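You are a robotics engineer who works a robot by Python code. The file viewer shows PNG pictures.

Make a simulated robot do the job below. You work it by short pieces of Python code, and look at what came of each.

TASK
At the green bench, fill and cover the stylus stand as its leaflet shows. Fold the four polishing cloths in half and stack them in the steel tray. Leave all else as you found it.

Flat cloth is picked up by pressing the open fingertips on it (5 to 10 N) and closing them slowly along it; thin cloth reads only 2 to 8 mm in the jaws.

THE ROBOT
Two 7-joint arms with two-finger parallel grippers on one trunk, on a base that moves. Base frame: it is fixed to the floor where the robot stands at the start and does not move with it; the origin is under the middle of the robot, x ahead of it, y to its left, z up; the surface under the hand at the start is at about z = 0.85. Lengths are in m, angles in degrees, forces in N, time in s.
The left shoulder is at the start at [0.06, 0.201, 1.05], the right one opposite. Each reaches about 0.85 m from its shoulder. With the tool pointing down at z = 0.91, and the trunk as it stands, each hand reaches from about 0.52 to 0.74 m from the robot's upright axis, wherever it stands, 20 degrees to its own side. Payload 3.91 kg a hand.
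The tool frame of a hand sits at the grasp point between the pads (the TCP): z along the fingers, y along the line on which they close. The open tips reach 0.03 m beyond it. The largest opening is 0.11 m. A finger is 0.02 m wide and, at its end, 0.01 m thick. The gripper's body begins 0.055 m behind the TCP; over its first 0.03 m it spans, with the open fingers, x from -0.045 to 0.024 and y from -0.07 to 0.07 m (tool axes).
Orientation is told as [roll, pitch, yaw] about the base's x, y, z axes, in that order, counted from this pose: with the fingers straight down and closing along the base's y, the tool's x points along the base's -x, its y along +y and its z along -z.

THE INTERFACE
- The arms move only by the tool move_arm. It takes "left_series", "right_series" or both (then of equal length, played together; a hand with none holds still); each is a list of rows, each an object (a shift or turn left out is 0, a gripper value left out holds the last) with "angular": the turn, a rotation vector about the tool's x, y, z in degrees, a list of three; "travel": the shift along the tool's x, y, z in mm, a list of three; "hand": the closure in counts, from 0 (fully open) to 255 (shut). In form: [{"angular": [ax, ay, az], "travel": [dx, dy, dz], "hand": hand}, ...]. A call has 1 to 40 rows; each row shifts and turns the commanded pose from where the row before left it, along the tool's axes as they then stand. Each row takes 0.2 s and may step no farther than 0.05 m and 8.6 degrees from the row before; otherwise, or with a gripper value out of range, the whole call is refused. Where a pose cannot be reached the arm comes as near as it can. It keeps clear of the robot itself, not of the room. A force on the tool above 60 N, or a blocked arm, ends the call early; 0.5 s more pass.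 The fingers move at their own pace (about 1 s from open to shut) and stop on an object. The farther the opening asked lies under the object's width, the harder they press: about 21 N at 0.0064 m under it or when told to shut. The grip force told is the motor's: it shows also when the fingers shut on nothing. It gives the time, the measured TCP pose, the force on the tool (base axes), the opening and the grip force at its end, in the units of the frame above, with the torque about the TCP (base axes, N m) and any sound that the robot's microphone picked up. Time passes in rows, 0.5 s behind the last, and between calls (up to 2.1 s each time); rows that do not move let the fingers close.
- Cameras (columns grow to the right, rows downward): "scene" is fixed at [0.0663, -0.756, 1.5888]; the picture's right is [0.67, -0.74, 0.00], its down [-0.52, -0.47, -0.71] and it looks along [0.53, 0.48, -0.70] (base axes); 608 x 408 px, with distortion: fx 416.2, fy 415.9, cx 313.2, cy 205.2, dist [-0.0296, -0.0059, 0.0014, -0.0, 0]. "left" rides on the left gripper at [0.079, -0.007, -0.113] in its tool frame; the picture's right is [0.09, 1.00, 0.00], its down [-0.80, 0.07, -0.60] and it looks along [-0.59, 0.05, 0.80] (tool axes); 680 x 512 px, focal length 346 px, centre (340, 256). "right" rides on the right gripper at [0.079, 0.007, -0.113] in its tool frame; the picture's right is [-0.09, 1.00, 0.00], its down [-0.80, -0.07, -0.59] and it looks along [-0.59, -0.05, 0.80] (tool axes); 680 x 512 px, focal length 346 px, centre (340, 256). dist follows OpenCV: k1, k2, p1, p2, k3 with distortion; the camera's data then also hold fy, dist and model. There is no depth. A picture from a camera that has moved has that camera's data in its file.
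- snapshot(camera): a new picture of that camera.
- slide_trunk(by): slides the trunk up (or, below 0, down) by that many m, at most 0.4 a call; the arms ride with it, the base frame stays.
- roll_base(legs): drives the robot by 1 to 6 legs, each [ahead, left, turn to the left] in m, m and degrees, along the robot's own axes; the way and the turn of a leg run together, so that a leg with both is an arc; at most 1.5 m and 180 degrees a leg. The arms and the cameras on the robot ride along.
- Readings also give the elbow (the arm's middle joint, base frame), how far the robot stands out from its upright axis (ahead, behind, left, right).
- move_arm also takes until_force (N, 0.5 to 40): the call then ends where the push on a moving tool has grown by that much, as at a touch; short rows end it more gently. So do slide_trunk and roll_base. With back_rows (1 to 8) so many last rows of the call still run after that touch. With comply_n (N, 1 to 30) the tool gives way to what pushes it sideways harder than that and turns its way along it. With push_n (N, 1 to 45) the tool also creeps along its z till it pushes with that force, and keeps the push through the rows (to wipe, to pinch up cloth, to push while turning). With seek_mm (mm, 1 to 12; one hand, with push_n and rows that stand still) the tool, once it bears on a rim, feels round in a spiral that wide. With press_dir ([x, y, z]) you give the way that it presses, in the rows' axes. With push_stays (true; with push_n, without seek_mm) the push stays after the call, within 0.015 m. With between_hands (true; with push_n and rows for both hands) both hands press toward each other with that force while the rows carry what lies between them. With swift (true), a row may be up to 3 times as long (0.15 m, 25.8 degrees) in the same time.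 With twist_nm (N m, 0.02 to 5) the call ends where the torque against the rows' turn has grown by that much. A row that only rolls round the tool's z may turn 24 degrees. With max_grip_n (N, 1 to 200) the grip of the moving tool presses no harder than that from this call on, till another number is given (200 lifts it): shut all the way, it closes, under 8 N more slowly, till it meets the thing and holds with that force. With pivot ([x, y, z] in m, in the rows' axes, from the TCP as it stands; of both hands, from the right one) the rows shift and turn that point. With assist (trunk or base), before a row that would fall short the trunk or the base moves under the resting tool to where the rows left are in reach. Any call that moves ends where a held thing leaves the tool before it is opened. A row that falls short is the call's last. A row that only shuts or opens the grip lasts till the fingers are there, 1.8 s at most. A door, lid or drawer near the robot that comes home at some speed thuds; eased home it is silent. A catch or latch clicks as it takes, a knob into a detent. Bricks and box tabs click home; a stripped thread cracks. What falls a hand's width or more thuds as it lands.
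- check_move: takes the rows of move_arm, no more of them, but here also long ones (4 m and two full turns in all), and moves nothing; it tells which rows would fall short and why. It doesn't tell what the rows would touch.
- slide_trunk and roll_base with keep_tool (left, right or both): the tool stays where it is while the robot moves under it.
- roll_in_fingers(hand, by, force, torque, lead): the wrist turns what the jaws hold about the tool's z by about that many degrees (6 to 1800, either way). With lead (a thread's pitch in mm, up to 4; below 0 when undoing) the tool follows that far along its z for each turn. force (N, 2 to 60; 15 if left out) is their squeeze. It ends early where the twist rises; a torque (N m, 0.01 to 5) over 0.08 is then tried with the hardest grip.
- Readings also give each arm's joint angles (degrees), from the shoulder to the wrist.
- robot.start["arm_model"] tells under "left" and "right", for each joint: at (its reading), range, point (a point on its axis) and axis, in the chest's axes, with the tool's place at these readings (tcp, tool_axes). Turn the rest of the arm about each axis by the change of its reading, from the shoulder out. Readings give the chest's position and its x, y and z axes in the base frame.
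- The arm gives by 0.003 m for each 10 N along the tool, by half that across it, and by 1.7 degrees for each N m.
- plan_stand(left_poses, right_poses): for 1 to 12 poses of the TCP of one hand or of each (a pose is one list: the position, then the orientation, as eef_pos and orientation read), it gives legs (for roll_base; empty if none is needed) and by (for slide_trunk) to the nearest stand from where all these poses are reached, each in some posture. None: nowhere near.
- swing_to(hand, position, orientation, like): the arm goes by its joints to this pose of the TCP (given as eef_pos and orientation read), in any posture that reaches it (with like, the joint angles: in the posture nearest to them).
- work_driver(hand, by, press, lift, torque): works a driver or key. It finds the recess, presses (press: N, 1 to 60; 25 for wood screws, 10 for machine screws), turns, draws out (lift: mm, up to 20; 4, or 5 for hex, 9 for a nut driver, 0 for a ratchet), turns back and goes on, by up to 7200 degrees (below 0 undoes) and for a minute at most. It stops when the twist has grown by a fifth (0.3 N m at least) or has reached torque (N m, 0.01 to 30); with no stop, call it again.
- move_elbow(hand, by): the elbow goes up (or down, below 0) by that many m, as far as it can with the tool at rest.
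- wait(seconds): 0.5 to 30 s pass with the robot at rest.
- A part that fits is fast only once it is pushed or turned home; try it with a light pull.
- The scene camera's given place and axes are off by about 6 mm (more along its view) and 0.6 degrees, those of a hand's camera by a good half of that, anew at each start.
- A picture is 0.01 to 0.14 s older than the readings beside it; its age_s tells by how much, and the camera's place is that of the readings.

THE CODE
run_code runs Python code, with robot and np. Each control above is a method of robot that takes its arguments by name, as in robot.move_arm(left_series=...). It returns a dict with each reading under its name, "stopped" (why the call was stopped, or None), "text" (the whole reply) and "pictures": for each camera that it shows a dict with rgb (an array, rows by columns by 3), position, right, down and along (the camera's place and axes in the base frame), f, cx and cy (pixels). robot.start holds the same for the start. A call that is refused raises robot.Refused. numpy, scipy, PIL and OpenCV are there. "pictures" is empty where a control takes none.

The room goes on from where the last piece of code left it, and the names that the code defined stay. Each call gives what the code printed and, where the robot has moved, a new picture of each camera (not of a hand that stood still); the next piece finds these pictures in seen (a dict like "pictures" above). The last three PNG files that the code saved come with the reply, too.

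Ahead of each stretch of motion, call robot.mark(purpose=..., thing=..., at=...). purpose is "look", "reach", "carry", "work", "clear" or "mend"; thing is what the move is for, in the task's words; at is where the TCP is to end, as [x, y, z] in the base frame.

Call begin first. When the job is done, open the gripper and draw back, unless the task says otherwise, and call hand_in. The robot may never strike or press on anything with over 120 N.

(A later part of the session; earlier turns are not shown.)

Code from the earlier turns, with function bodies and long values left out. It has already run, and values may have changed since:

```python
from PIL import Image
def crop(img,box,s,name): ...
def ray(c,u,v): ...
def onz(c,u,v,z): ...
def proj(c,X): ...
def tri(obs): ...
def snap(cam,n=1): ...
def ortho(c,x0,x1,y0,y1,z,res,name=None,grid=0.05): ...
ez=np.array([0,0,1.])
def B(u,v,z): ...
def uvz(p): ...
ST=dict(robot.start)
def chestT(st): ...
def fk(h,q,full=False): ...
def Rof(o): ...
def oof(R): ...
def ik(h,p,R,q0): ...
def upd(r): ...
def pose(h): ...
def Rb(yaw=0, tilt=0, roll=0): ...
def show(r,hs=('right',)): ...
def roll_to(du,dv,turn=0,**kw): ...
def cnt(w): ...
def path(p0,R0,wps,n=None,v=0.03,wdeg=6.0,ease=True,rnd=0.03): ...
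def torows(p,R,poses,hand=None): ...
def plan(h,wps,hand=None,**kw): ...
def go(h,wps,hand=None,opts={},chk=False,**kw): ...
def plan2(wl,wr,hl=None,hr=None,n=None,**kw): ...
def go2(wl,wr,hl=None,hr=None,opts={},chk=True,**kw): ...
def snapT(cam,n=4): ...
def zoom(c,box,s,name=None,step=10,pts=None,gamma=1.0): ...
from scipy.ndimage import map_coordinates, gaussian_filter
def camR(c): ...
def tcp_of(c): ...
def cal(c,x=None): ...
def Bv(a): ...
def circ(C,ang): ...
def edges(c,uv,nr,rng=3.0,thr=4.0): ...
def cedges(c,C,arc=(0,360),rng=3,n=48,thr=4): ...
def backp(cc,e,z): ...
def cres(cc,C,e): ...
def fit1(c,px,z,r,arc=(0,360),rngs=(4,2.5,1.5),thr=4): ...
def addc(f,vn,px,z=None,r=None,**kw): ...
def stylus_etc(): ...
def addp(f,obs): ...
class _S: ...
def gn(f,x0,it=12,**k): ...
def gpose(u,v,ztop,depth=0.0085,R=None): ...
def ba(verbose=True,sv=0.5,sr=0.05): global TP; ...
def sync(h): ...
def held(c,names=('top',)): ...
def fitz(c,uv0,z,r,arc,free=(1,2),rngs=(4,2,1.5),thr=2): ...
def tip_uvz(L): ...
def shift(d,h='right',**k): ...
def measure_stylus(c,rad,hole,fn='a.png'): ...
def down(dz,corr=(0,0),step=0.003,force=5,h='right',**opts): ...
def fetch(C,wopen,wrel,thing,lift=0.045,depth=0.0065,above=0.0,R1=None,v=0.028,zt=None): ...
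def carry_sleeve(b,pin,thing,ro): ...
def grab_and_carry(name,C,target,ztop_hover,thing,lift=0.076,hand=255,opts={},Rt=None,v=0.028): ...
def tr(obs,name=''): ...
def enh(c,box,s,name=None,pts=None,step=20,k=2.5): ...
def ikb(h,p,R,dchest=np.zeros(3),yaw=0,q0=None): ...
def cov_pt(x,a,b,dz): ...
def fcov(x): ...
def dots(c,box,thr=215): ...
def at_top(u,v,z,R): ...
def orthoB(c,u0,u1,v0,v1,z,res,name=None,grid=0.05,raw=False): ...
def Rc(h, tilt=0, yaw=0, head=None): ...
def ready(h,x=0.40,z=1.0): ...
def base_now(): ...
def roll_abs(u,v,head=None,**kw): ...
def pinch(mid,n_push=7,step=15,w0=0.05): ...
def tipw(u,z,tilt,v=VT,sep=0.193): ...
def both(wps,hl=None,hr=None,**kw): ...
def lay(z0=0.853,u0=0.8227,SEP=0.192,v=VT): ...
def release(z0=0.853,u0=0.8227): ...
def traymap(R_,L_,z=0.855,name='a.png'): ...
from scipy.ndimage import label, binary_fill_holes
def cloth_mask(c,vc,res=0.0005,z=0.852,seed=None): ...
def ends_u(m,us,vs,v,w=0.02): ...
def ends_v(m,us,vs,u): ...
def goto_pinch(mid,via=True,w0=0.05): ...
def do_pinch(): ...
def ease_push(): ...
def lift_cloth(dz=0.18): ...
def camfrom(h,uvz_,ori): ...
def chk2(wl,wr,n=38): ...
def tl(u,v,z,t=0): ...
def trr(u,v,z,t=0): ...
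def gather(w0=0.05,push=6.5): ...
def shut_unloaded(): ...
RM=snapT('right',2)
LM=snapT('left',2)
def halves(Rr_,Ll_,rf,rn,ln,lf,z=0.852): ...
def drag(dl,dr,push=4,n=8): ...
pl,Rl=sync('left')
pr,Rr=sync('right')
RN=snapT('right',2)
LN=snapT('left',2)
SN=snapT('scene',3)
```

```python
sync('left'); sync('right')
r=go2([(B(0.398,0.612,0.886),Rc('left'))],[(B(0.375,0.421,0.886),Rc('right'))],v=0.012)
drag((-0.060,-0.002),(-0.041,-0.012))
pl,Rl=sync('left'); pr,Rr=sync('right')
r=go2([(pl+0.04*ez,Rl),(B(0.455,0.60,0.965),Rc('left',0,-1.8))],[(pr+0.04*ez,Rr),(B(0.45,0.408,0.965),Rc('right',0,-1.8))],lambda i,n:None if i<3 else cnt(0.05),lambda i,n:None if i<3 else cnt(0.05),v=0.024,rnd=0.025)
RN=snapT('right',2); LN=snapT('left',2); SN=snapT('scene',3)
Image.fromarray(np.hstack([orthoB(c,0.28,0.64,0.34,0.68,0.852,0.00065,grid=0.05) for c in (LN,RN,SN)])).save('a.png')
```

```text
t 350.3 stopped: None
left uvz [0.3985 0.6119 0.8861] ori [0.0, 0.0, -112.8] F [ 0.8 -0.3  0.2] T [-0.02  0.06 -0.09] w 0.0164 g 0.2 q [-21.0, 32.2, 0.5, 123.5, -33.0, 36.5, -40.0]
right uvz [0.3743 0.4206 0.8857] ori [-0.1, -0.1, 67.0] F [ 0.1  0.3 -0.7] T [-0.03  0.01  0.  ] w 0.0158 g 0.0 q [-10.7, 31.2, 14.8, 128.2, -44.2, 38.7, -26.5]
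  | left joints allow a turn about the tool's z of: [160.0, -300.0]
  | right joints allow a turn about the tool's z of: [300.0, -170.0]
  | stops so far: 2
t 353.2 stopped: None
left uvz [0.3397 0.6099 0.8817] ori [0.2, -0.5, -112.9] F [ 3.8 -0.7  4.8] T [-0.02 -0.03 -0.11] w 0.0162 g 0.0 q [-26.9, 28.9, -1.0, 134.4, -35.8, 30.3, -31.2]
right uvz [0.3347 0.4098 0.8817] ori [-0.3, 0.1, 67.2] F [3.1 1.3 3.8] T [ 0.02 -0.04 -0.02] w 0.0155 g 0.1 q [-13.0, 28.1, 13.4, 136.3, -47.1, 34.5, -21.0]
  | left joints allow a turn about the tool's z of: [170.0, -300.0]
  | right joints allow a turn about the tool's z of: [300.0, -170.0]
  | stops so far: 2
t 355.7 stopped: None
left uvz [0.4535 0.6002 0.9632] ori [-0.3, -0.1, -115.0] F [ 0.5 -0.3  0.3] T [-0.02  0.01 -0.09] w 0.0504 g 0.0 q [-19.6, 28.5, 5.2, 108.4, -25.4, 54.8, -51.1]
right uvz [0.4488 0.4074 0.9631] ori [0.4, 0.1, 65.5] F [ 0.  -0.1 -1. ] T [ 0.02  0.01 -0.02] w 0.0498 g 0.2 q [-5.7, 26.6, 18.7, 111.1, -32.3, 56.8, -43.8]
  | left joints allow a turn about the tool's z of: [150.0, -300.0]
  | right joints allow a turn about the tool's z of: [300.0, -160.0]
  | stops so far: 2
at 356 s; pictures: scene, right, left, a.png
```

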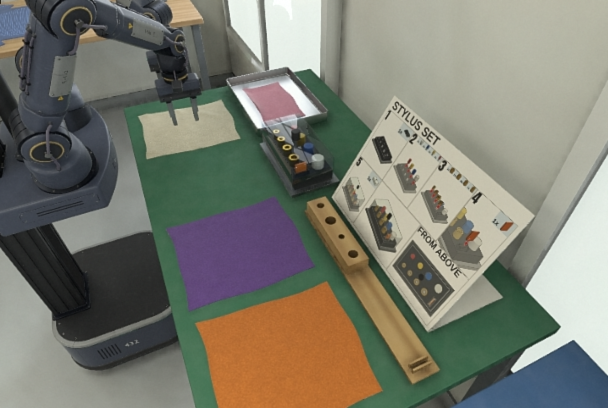

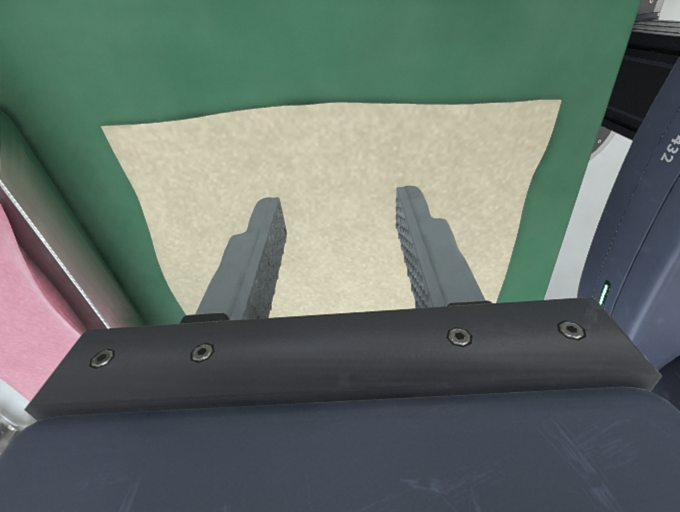

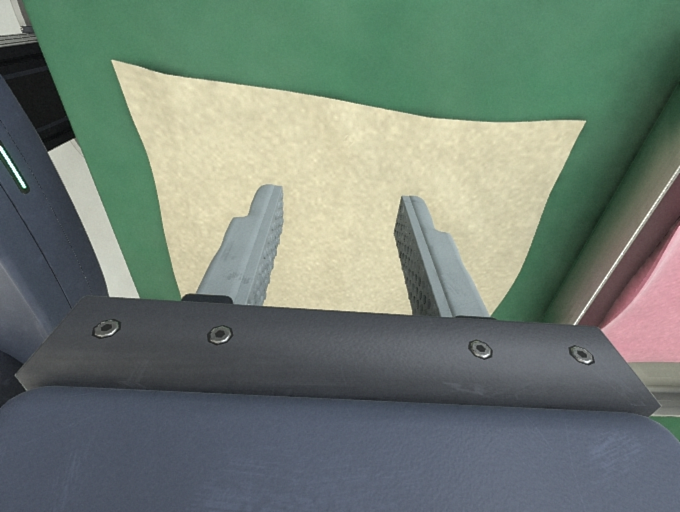

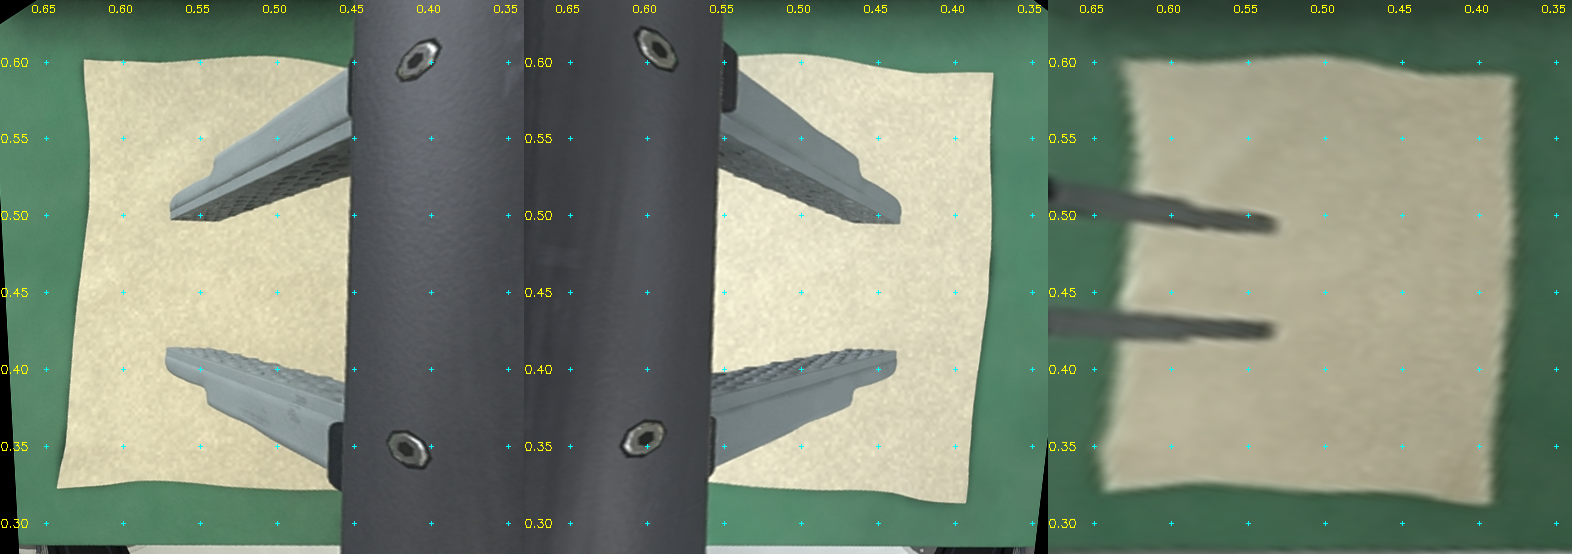

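```python
print('R',backp(cal(RN),[(101,125.7),(561,99.5)],0.852).round(4)); print('L',backp(cal(LN),[(111,59.3),(586.5,121)],0.852).round(4))
sync('left'); sync('right'); yaw=-2.8
r=go2([(B(0.470,0.596,0.886),Rc('left',0,yaw))],[(B(0.4557,0.408,0.886),Rc('right',0,yaw))],cnt(0.05),cnt(0.05),v=0.022)
def gather_steps(ws,pre=7,push=7):
    rows=[dict(travel=[0,0,0])]*pre+[dict(hand=cnt(w)) for w in ws]
    r=upd(robot.move_arm(left_series=rows,right_series=rows,push_n=push)); show(r,('left','right'))
    return snapT('right',2),snapT('left',2)
def corners_auto(c,guess,z=0.852):
    # refine cloth corners: intersect edge lines of the colour mask near each guess (u,v)
    out=[]
    for u,v,du,dv in guess:
        im,us,vs=orthoB(c,u-0.03,u+0.03,v-0.03,v+0.03,z,0.0003,raw=True); f=im.astype(float)
        g=(f[...,1]-0.5*(f[...,0]+f[...,2])); m=gaussian_filter(g,1.5)<14; m&=f.sum(2)>60
        l,n=label(m); k=np.argmax([(l==i+1).sum() for i in range(n)])+1; I,J=np.where(l==k); s=du*us[I]+dv*vs[J]; b=np.argmax(s); out.append((us[I[b]],vs[J[b]]))
    return np.array(out)
RO,LO=gather_steps([0.044,0.038,0.032,0.026])
Image.fromarray(np.hstack([RO['rgb'][60:330],LO['rgb'][60:330]])).save('a.png')
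```

```text
R [[0.5926 0.3752 0.852 ]
 [0.3132 0.3932 0.852 ]]
L [[0.3229 0.6433 0.852 ]
 [0.6022 0.6253 0.852 ]]
t 357.8 stopped: None
left uvz [0.4699 0.5958 0.8862] ori [0.2, 0.0, -115.7] F [ 0.8 -0.   0. ] T [-0.07  0.06 -0.09] w 0.0504 g 0.0 q [-18.2, 39.5, 2.0, 108.6, -30.5, 42.9, -48.9]
right uvz [0.4554 0.4083 0.886 ] ori [0.1, 0.2, 64.0] F [ 0.2  0.2 -0.9] T [-0.03  0.03 -0.02] w 0.0498 g 0.1 q [-6.3, 36.6, 13.0, 113.4, -40.2, 44.7, -36.9]
  | left joints allow a turn about the tool's z of: [150.0, -300.0]
  | right joints allow a turn about the tool's z of: [300.0, -150.0]
  | stops so far: 2
t 361.0 stopped: None
left uvz [0.4698 0.5953 0.8814] ori [0.1, 0.1, -115.6] F [-0.5  0.1  7.8] T [ 0.03  0.08 -0.08] w 0.0244 g 2.3 q [-18.2, 40.3, 1.8, 108.5, -30.7, 42.3, -48.5]
right uvz [0.4554 0.4084 0.8815] ori [0.0, 0.2, 63.7] F [0.1 0.5 5.7] T [-0.06  0.03  0.02] w 0.0248 g 2.4 q [-6.4, 37.3, 12.5, 113.4, -40.7, 44.0, -36.3]
  | left joints allow a turn about the tool's z of: [150.0, -300.0]
  | right joints allow a turn about the tool's z of: [300.0, -150.0]
  | stops so far: 2
at 361 s; pictures: scene, right, left, a.png
```

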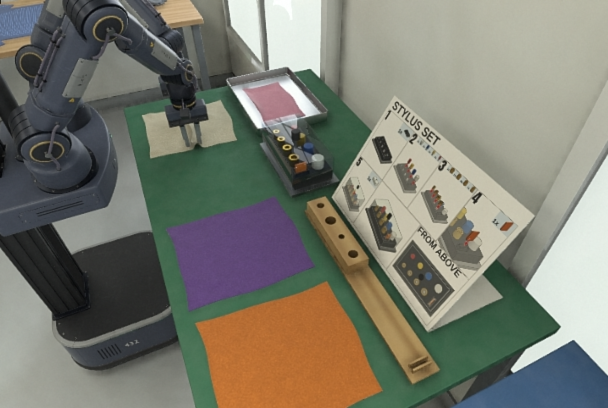

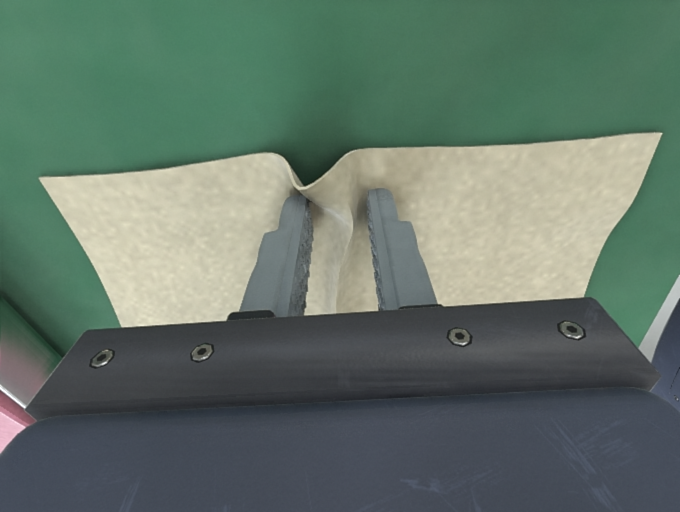

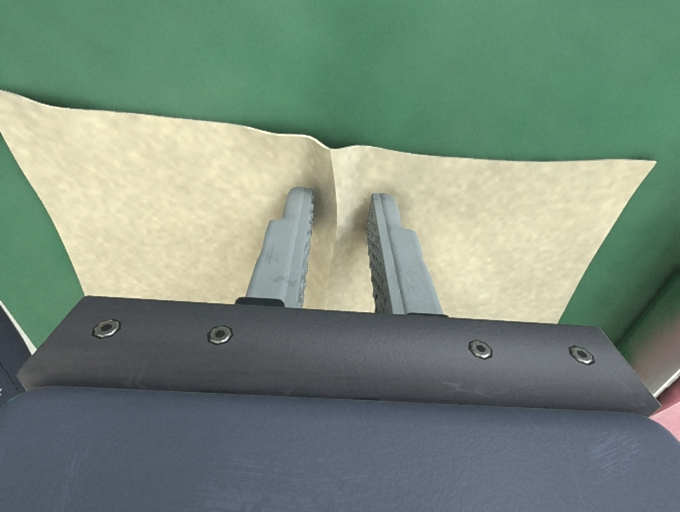

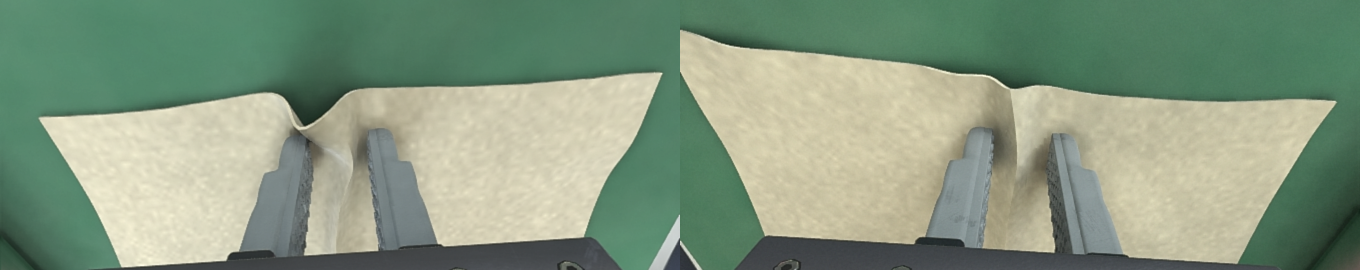

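```python
R0=snapT('right',3); L0=snapT('left',3); S0=snapT('scene',3)
Image.fromarray(np.hstack([L0['rgb'],R0['rgb']])).save('a.png')
Image.fromarray(S0['rgb']).resize((1216,816),Image.BICUBIC).save('b.png')
Image.fromarray(np.hstack([orthoB(L0,0.28,0.63,0.34,0.68,0.852,0.0005),orthoB(R0,0.28,0.63,0.34,0.68,0.852,0.0005)])).save('c.png')
```

```text
at 361 s; pictures: a.png, b.png, c.png
```

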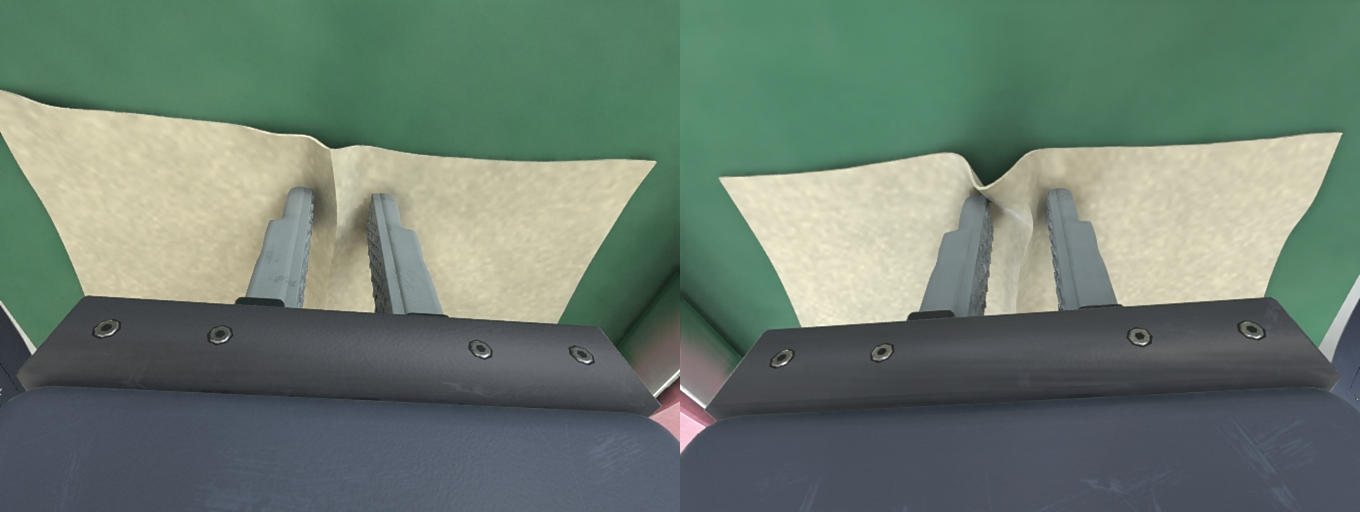

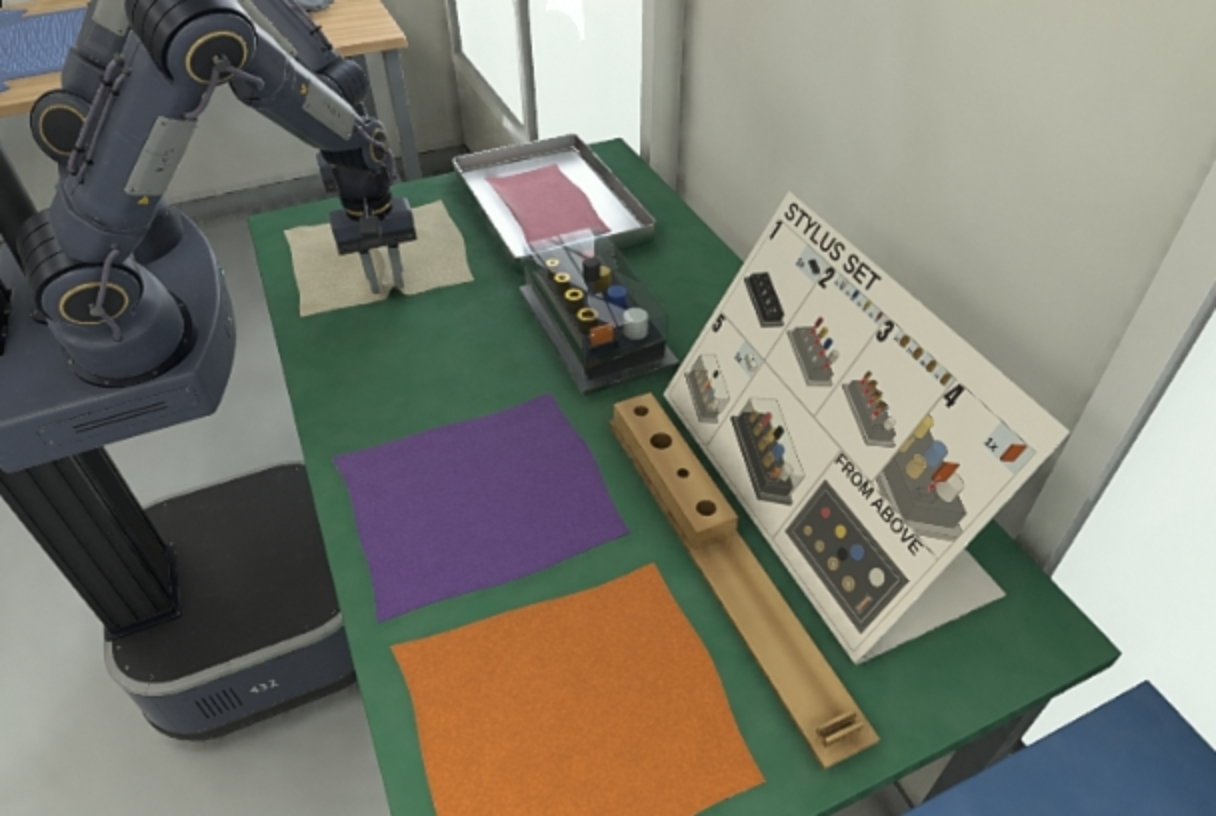

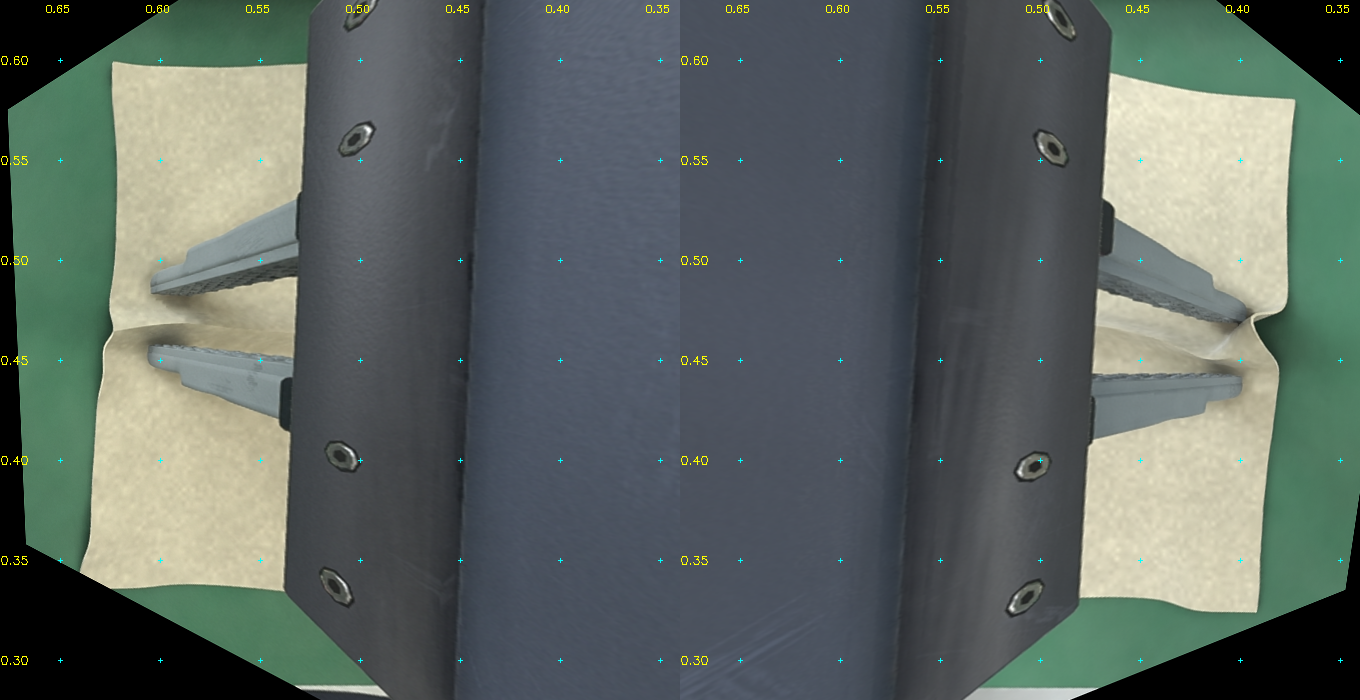

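```python
halves(R0,L0,(38,177),(662,132),(-5,89),(656,161))
robot.mark(purpose='work',thing='cream cloth',at=list(B(0.4626,0.502,0.8815)))
R1,L1=gather_steps([0.02,0.015,0.011],pre=2)
Image.fromarray(np.hstack([L1['rgb'],R1['rgb']])).save('a.png')
Image.fromarray(np.hstack([orthoB(L1,0.28,0.63,0.34,0.68,0.852,0.0005),orthoB(R1,0.28,0.63,0.34,0.68,0.852,0.0005)])).save('c.png')
```

```text
R far [0.5804 0.3726] across 126.8 along -25.9
R near [0.3241 0.3918] across -130.2 along -26.3
L far [0.5992 0.6239] across 126.4 along 38.4
L near [0.3423 0.6404] across -130.9 along 35.3
t 363.0 stopped: None
left uvz [0.4699 0.5952 0.8815] ori [0.1, 0.2, -115.5] F [-0.1 -0.6  6.6] T [ 0.03  0.04 -0.09] w 0.0103 g 2.5 q [-18.3, 40.3, 1.7, 108.5, -30.8, 42.4, -48.3]
right uvz [0.4552 0.4085 0.8815] ori [0.1, 0.2, 63.8] F [-0.5  0.3  7. ] T [-0.04  0.07 -0.02] w 0.0111 g 3.0 q [-6.3, 37.3, 12.5, 113.4, -40.6, 44.0, -36.4]
  | left joints allow a turn about the tool's z of: [150.0, -300.0]
  | right joints allow a turn about the tool's z of: [300.0, -150.0]
  | stops so far: 2
at 363 s; pictures: scene, right, left, a.png, c.png
```

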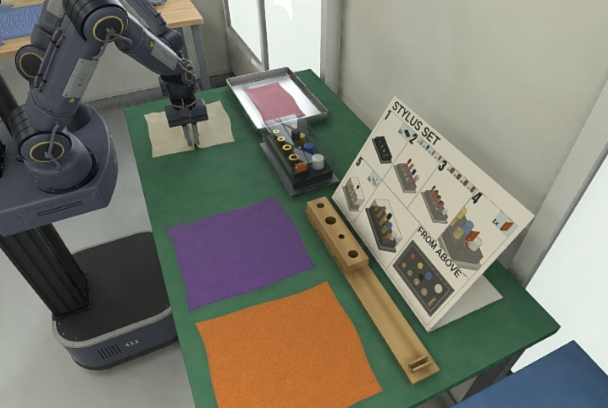

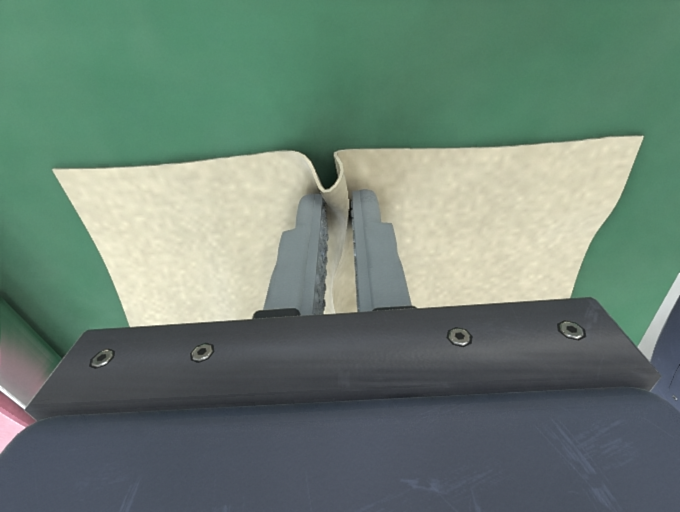

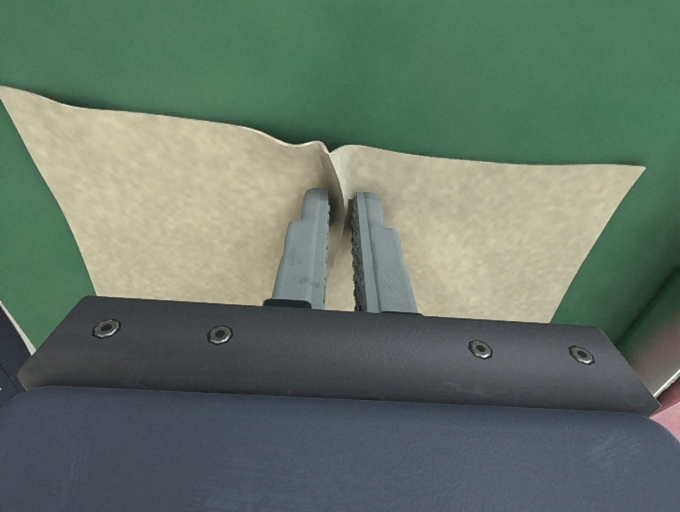

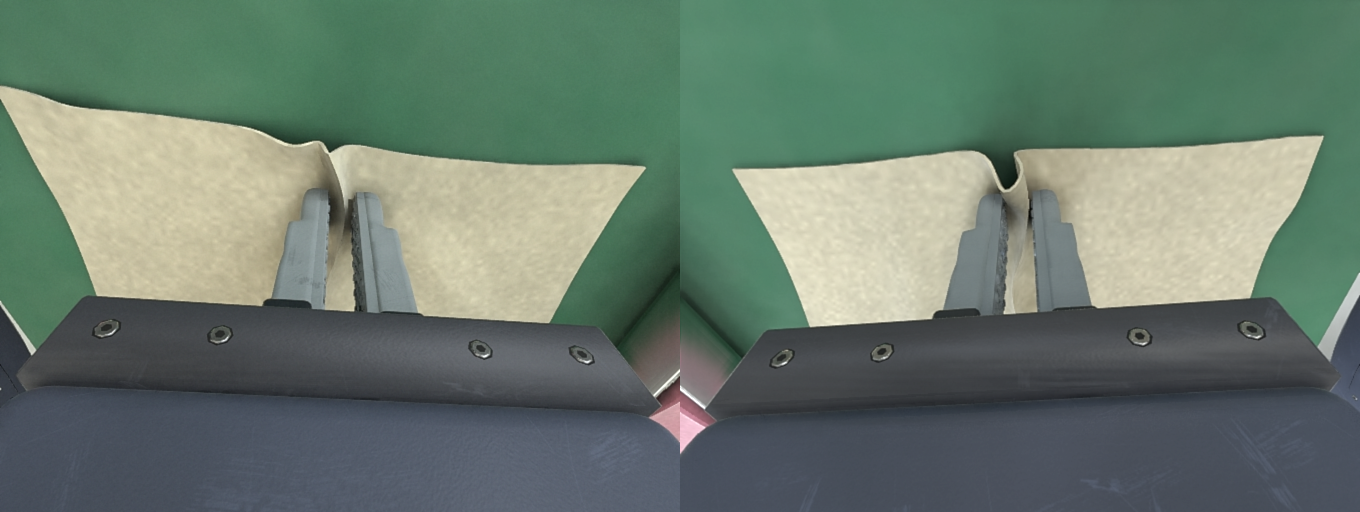

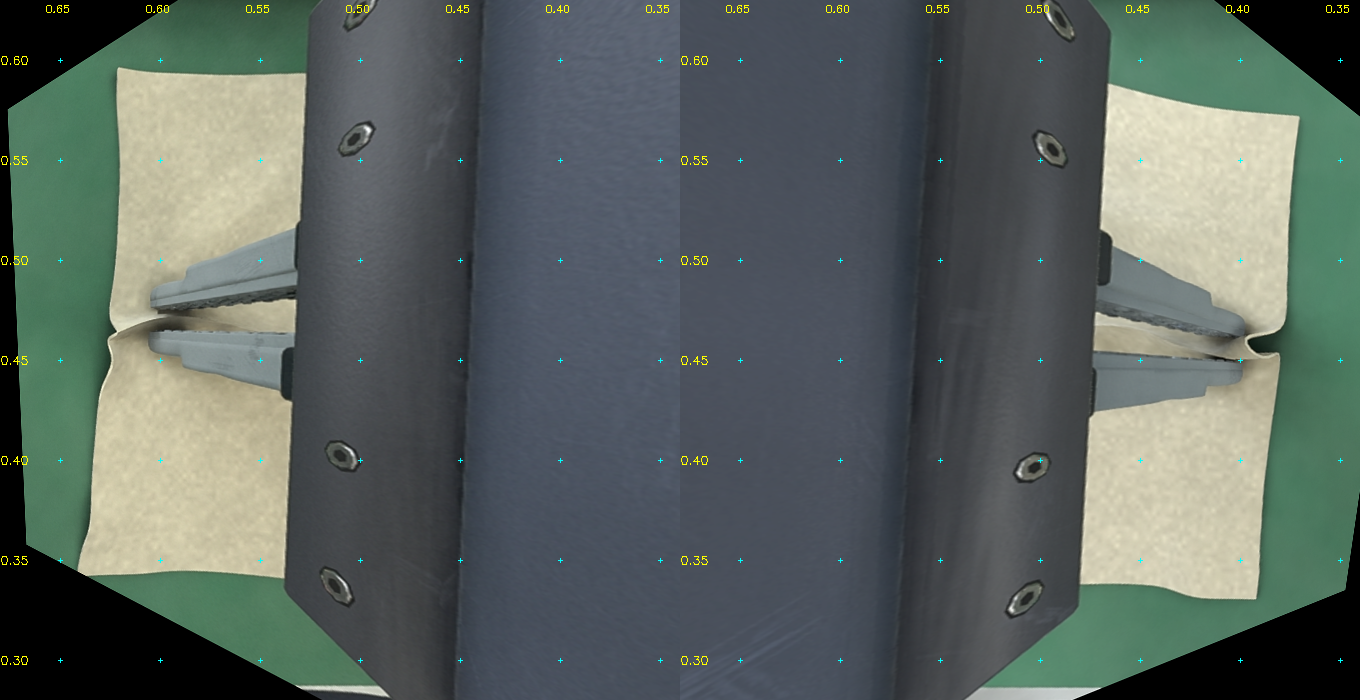

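```python
halves(R1,L1,(52,169),(643,136),(-3,86),(645,166))
Image.fromarray(np.hstack([np.array(Image.fromarray(L1['rgb'][100:330,220:460]).resize((720,690),Image.BICUBIC)),np.array(Image.fromarray(R1['rgb'][100:330,220:460]).resize((720,690),Image.BICUBIC))])).save('a.png')
```

```text
R far [0.5719 0.3707] across 118.9 along -28.5
R near [0.3307 0.3924] across -123.3 along -25.7
L far [0.5959 0.6216] across 123.2 along 36.2
L near [0.3435 0.6412] across -130.0 along 36.1
at 363 s; pictures: a.png
```

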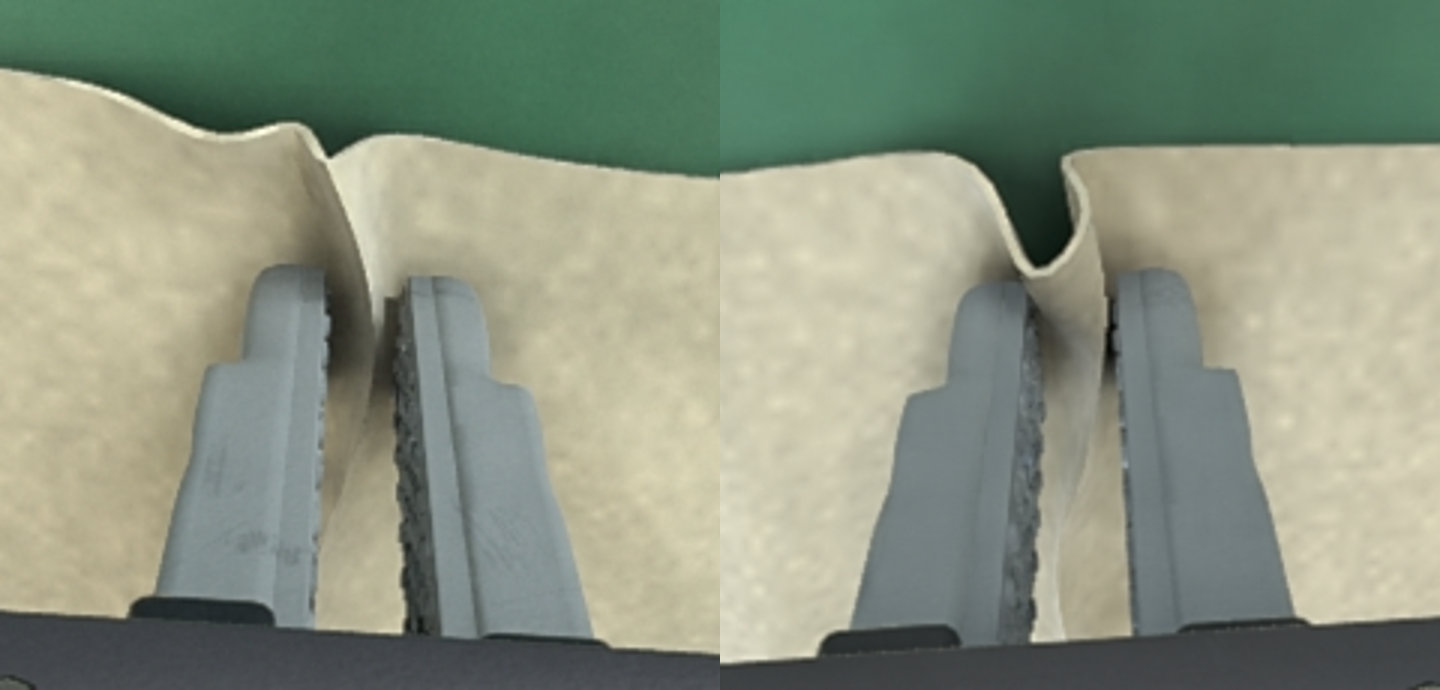

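```python
shut_unloaded()
R2=snapT('right',2); L2=snapT('left',2)
Image.fromarray(np.hstack([orthoB(L2,0.28,0.63,0.34,0.68,0.852,0.0005),orthoB(R2,0.28,0.63,0.34,0.68,0.852,0.0005)])).save('c.png')
```

```text
t 363.8 stopped: stopped in row 3 (right hand): the held thing left the tool; the commanded pose is now the measured one
left uvz [0.4699 0.5954 0.8817] ori [0.4, 0.0, -115.5] F [ 1.2 -0.9  1.8] T [-0.    0.03 -0.1 ] w 0.0132 g 0.1 q [-18.3, 40.0, 1.7, 108.9, -30.9, 41.9, -48.2]
right uvz [0.4551 0.4079 0.8821] ori [0.1, 0.1, 63.8] F [ 0.3  0.4 -0.6] T [-0.01  0.02 -0.01] w 0.0101 g 0.5 q [-6.3, 37.0, 12.6, 113.6, -40.5, 44.0, -36.5]
  | left joints allow a turn about the tool's z of: [150.0, -300.0]
  | right joints allow a turn about the tool's z of: [300.0, -150.0]
  | stops so far: 2
  | stopped in row 3 (right hand): the held thing left the tool; the commanded pose is now the measured one
at 364 s; pictures: scene, left, c.png
```

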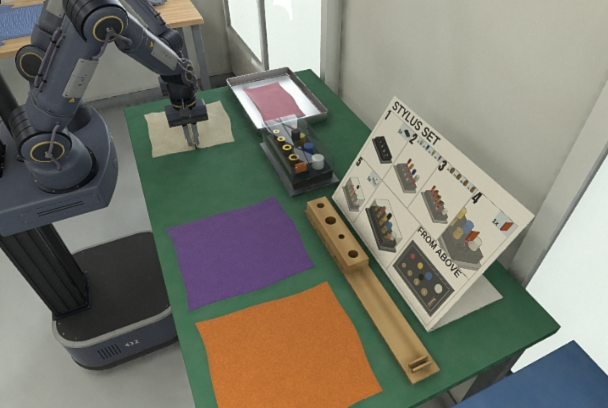

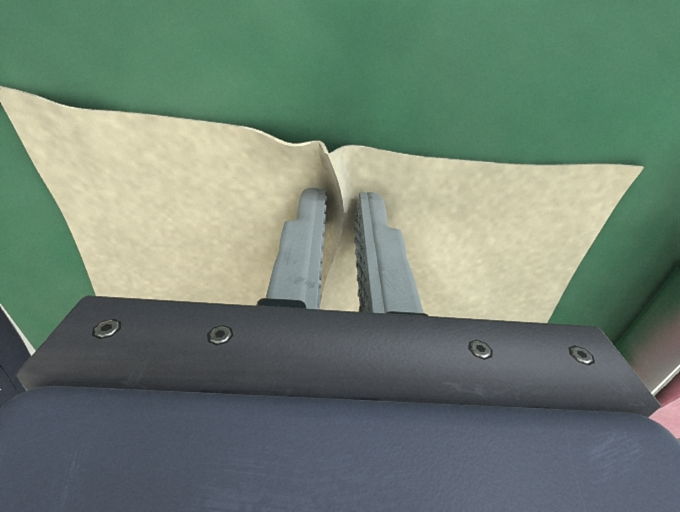

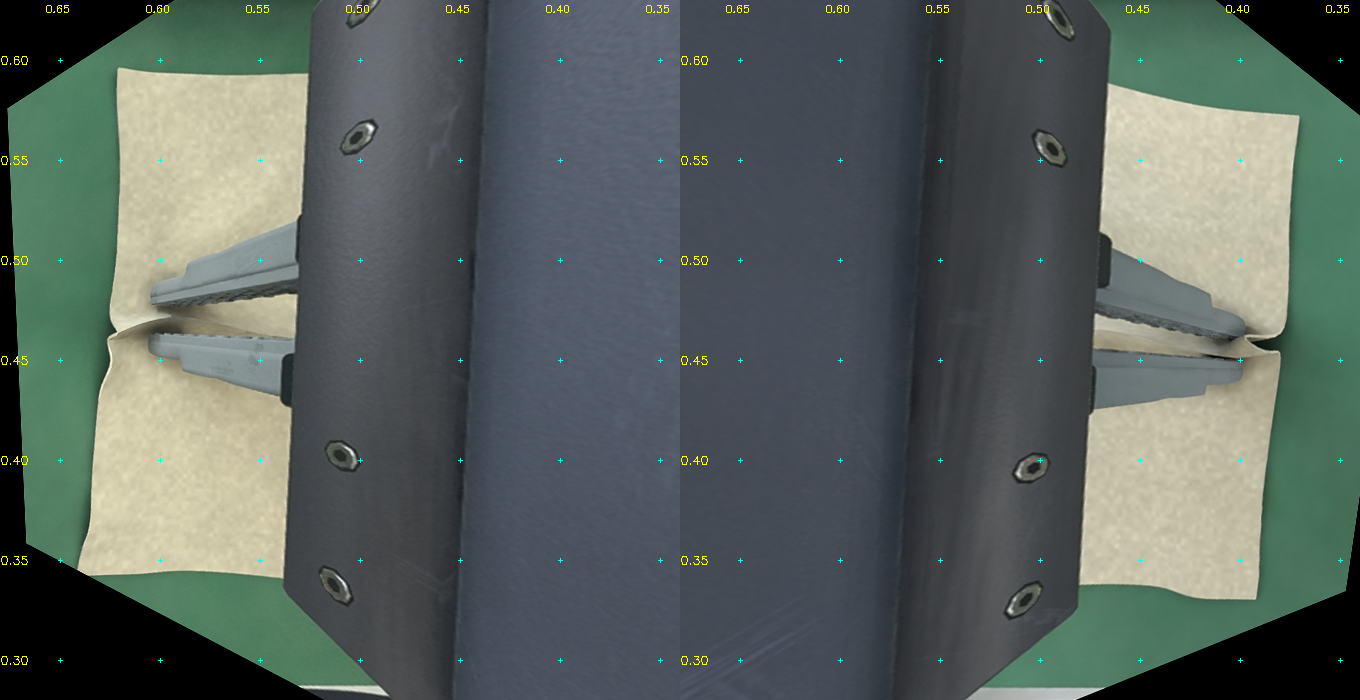

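```python
rows=[dict(hand=cnt(0.0065)),dict(hand=255),dict(travel=[0,0,0])]
r=upd(robot.move_arm(left_series=rows,right_series=rows)); show(r,('left','right'))
R2=snapT('right',2); L2=snapT('left',2)
Image.fromarray(np.hstack([orthoB(L2,0.28,0.63,0.34,0.68,0.852,0.0005),orthoB(R2,0.28,0.63,0.34,0.68,0.852,0.0005)])).save('c.png')
```

```text
t 365.5 stopped: None
left uvz [0.4704 0.5954 0.8817] ori [0.3, 0.1, -115.5] F [0.5 0.2 1.5] T [ 0.01  0.06 -0.09] w 0.0023 g 20.5 q [-18.3, 40.1, 1.7, 108.6, -30.8, 42.2, -48.3]
right uvz [0.4552 0.4084 0.8822] ori [0.2, 0.1, 63.8] F [ 0.6  0.6 -0.2] T [-0.03 -0.   -0.01] w 0.0025 g 21.2 q [-6.2, 37.1, 12.7, 113.5, -40.4, 44.1, -36.7]
  | left joints allow a turn about the tool's z of: [150.0, -300.0]
  | right joints allow a turn about the tool's z of: [300.0, -150.0]
  | stops so far: 2
at 366 s; pictures: scene, right, left, c.png
```

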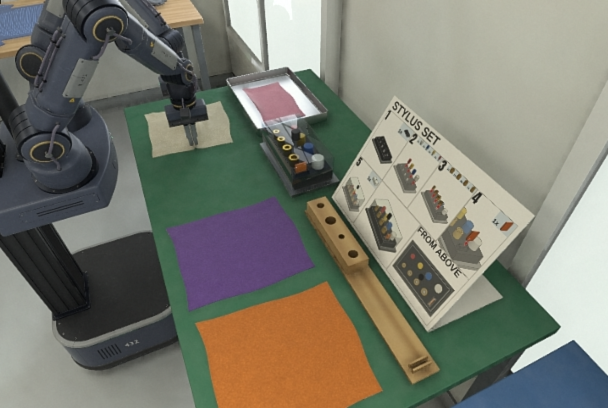

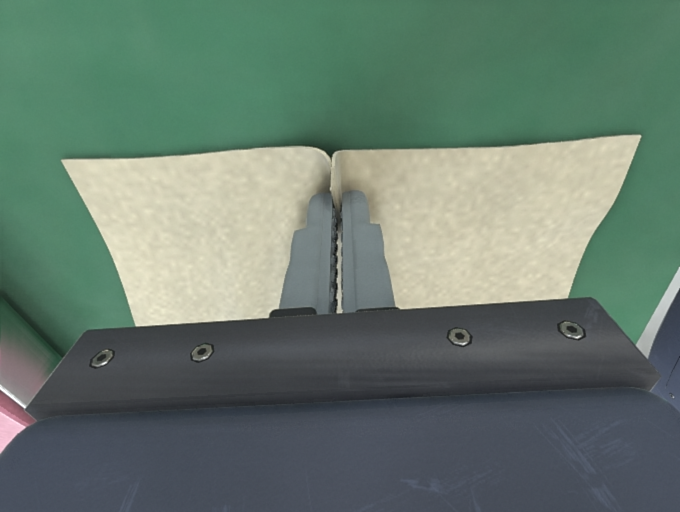

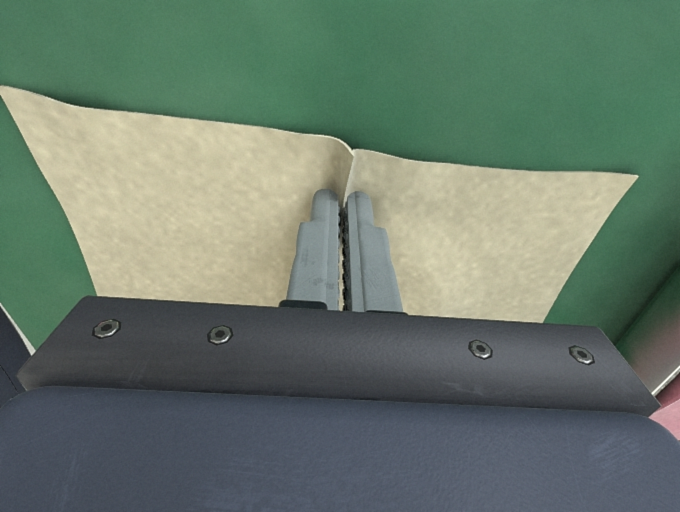

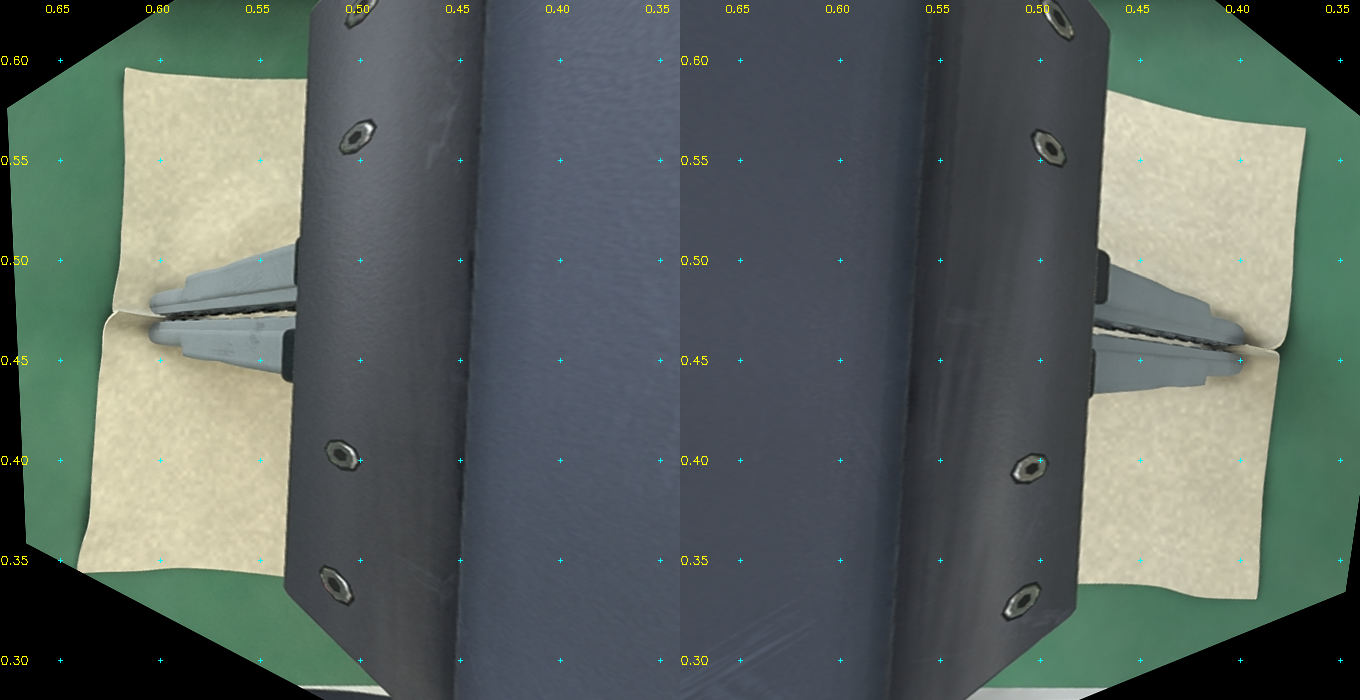

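```python
halves(R2,L2,(61,160),(641,135),(-3,85),(638,176))
ST['last']='cream cloth'
lift_cloth()
R3=snapT('right',2); L3=snapT('left',2); S3=snapT('scene',3)
Image.fromarray(S3['rgb'][20:200,100:320]).resize((1100,900),Image.BICUBIC).save('a.png')
```

```text
R far [0.566  0.3676] across 113.3 along -31.6
R near [0.3306 0.3922] across -123.3 along -25.9
L far [0.5964 0.6172] across 123.6 along 31.9
L near [0.3443 0.6417] across -129.6 along 36.1
t 368.8 stopped: None
left uvz [0.47   0.5961 1.0626] ori [0.3, 0.0, -115.5] F [ 0.8 -0.4  0.1] T [-0.02  0.06 -0.1 ] w 0.0023 g 21.1 q [-21.4, 22.8, 8.4, 96.1, -21.9, 72.5, -54.8]
right uvz [0.4545 0.4087 1.0622] ori [0.2, 0.0, 63.8] F [-0.  -0.2 -0.9] T [ 0.04 -0.   -0.03] w 0.0025 g 21.4 q [-8.2, 19.2, 21.4, 100.7, -25.4, 73.5, -47.3]
  | left joints allow a turn about the tool's z of: [150.0, -300.0]
  | right joints allow a turn about the tool's z of: [230.0, -160.0]
  | stops so far: 2
at 369 s; pictures: scene, right, left, a.png
```

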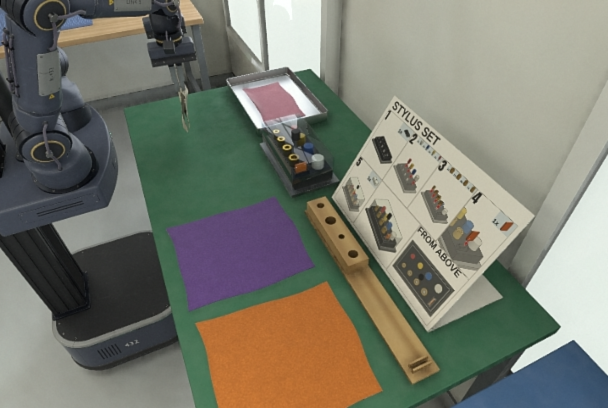

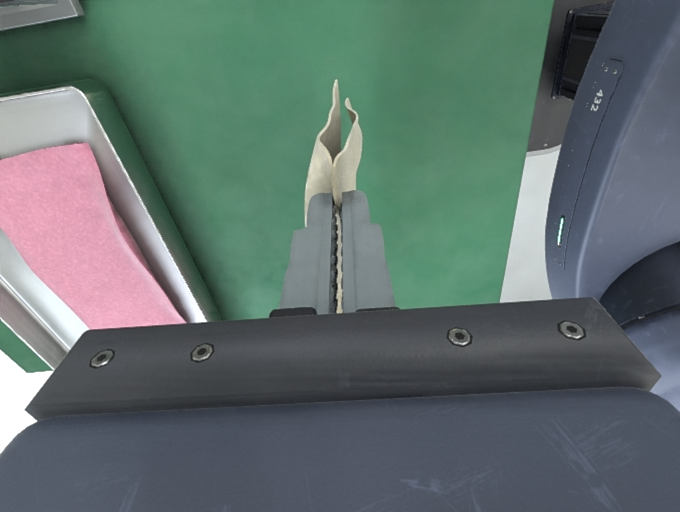

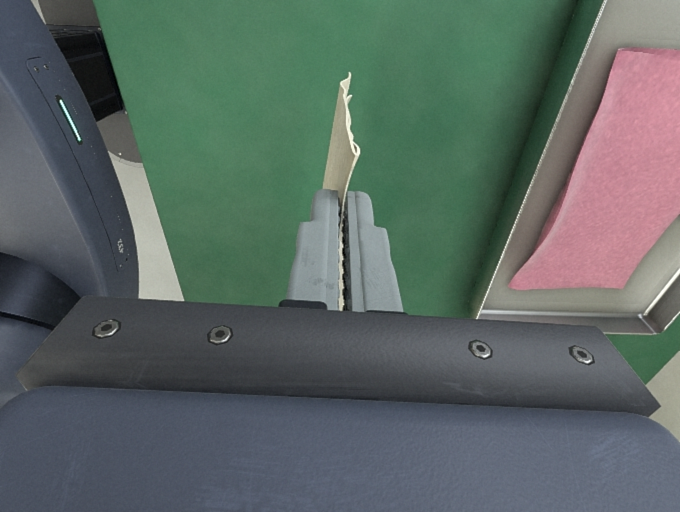

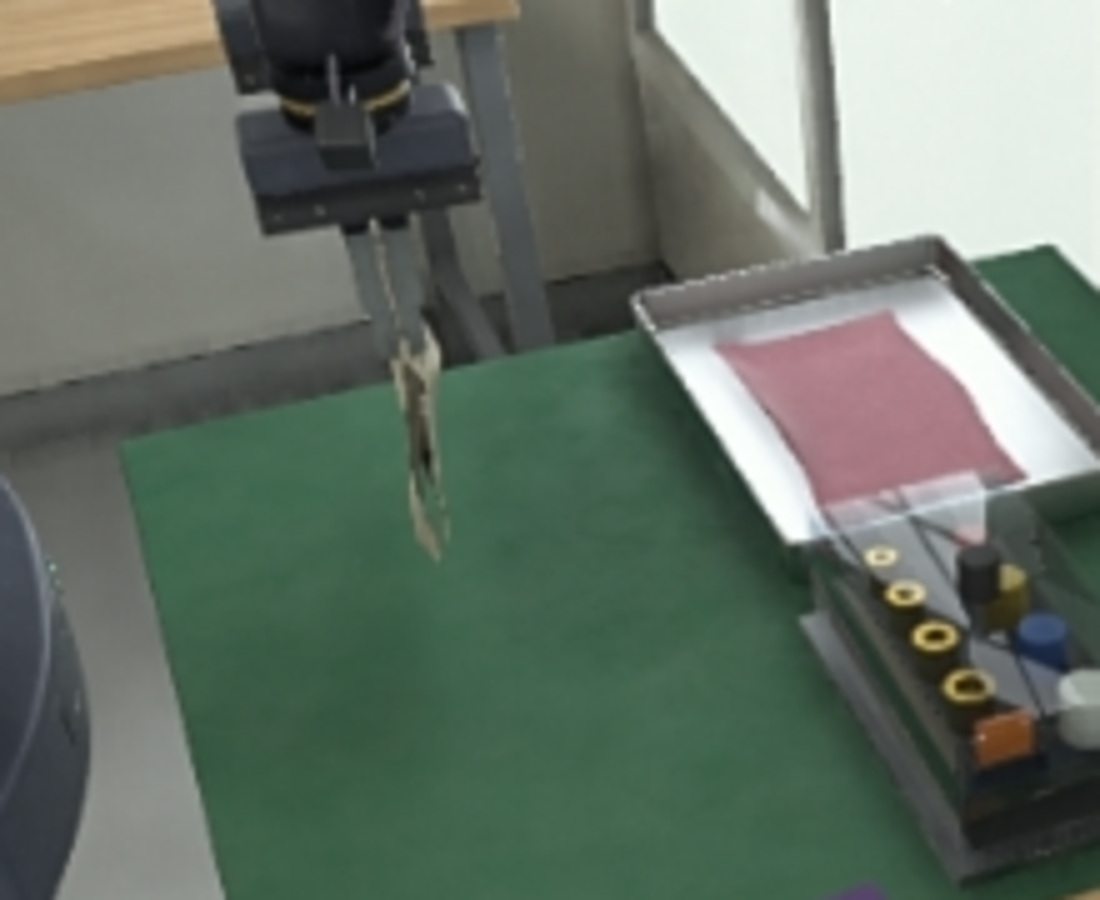

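```python
Image.fromarray(np.hstack([np.array(Image.fromarray(L3['rgb'][50:230,280:410]).resize((650,900),Image.BICUBIC)),np.array(Image.fromarray(R3['rgb'][50:230,280:410]).resize((650,900),Image.BICUBIC))])).save('a.png')
zt=1.0624-0.03
for nm,c,px,l in (('R far',R3,(336,79),0.113),('R near',R3,(348,98),0.123),('L near',L3,(349,72),0.128),('L far',L3,(351,96),0.123)):
    print(nm,backp(cal(c),[px],zt-l)[0].round(4))
```

```text
R far [0.451  0.3731 0.9194]
R near [0.4447 0.3879 0.9094]
L near [0.4753 0.6331 0.9044]
L far [0.4774 0.619  0.9094]
at 369 s; pictures: a.png
```

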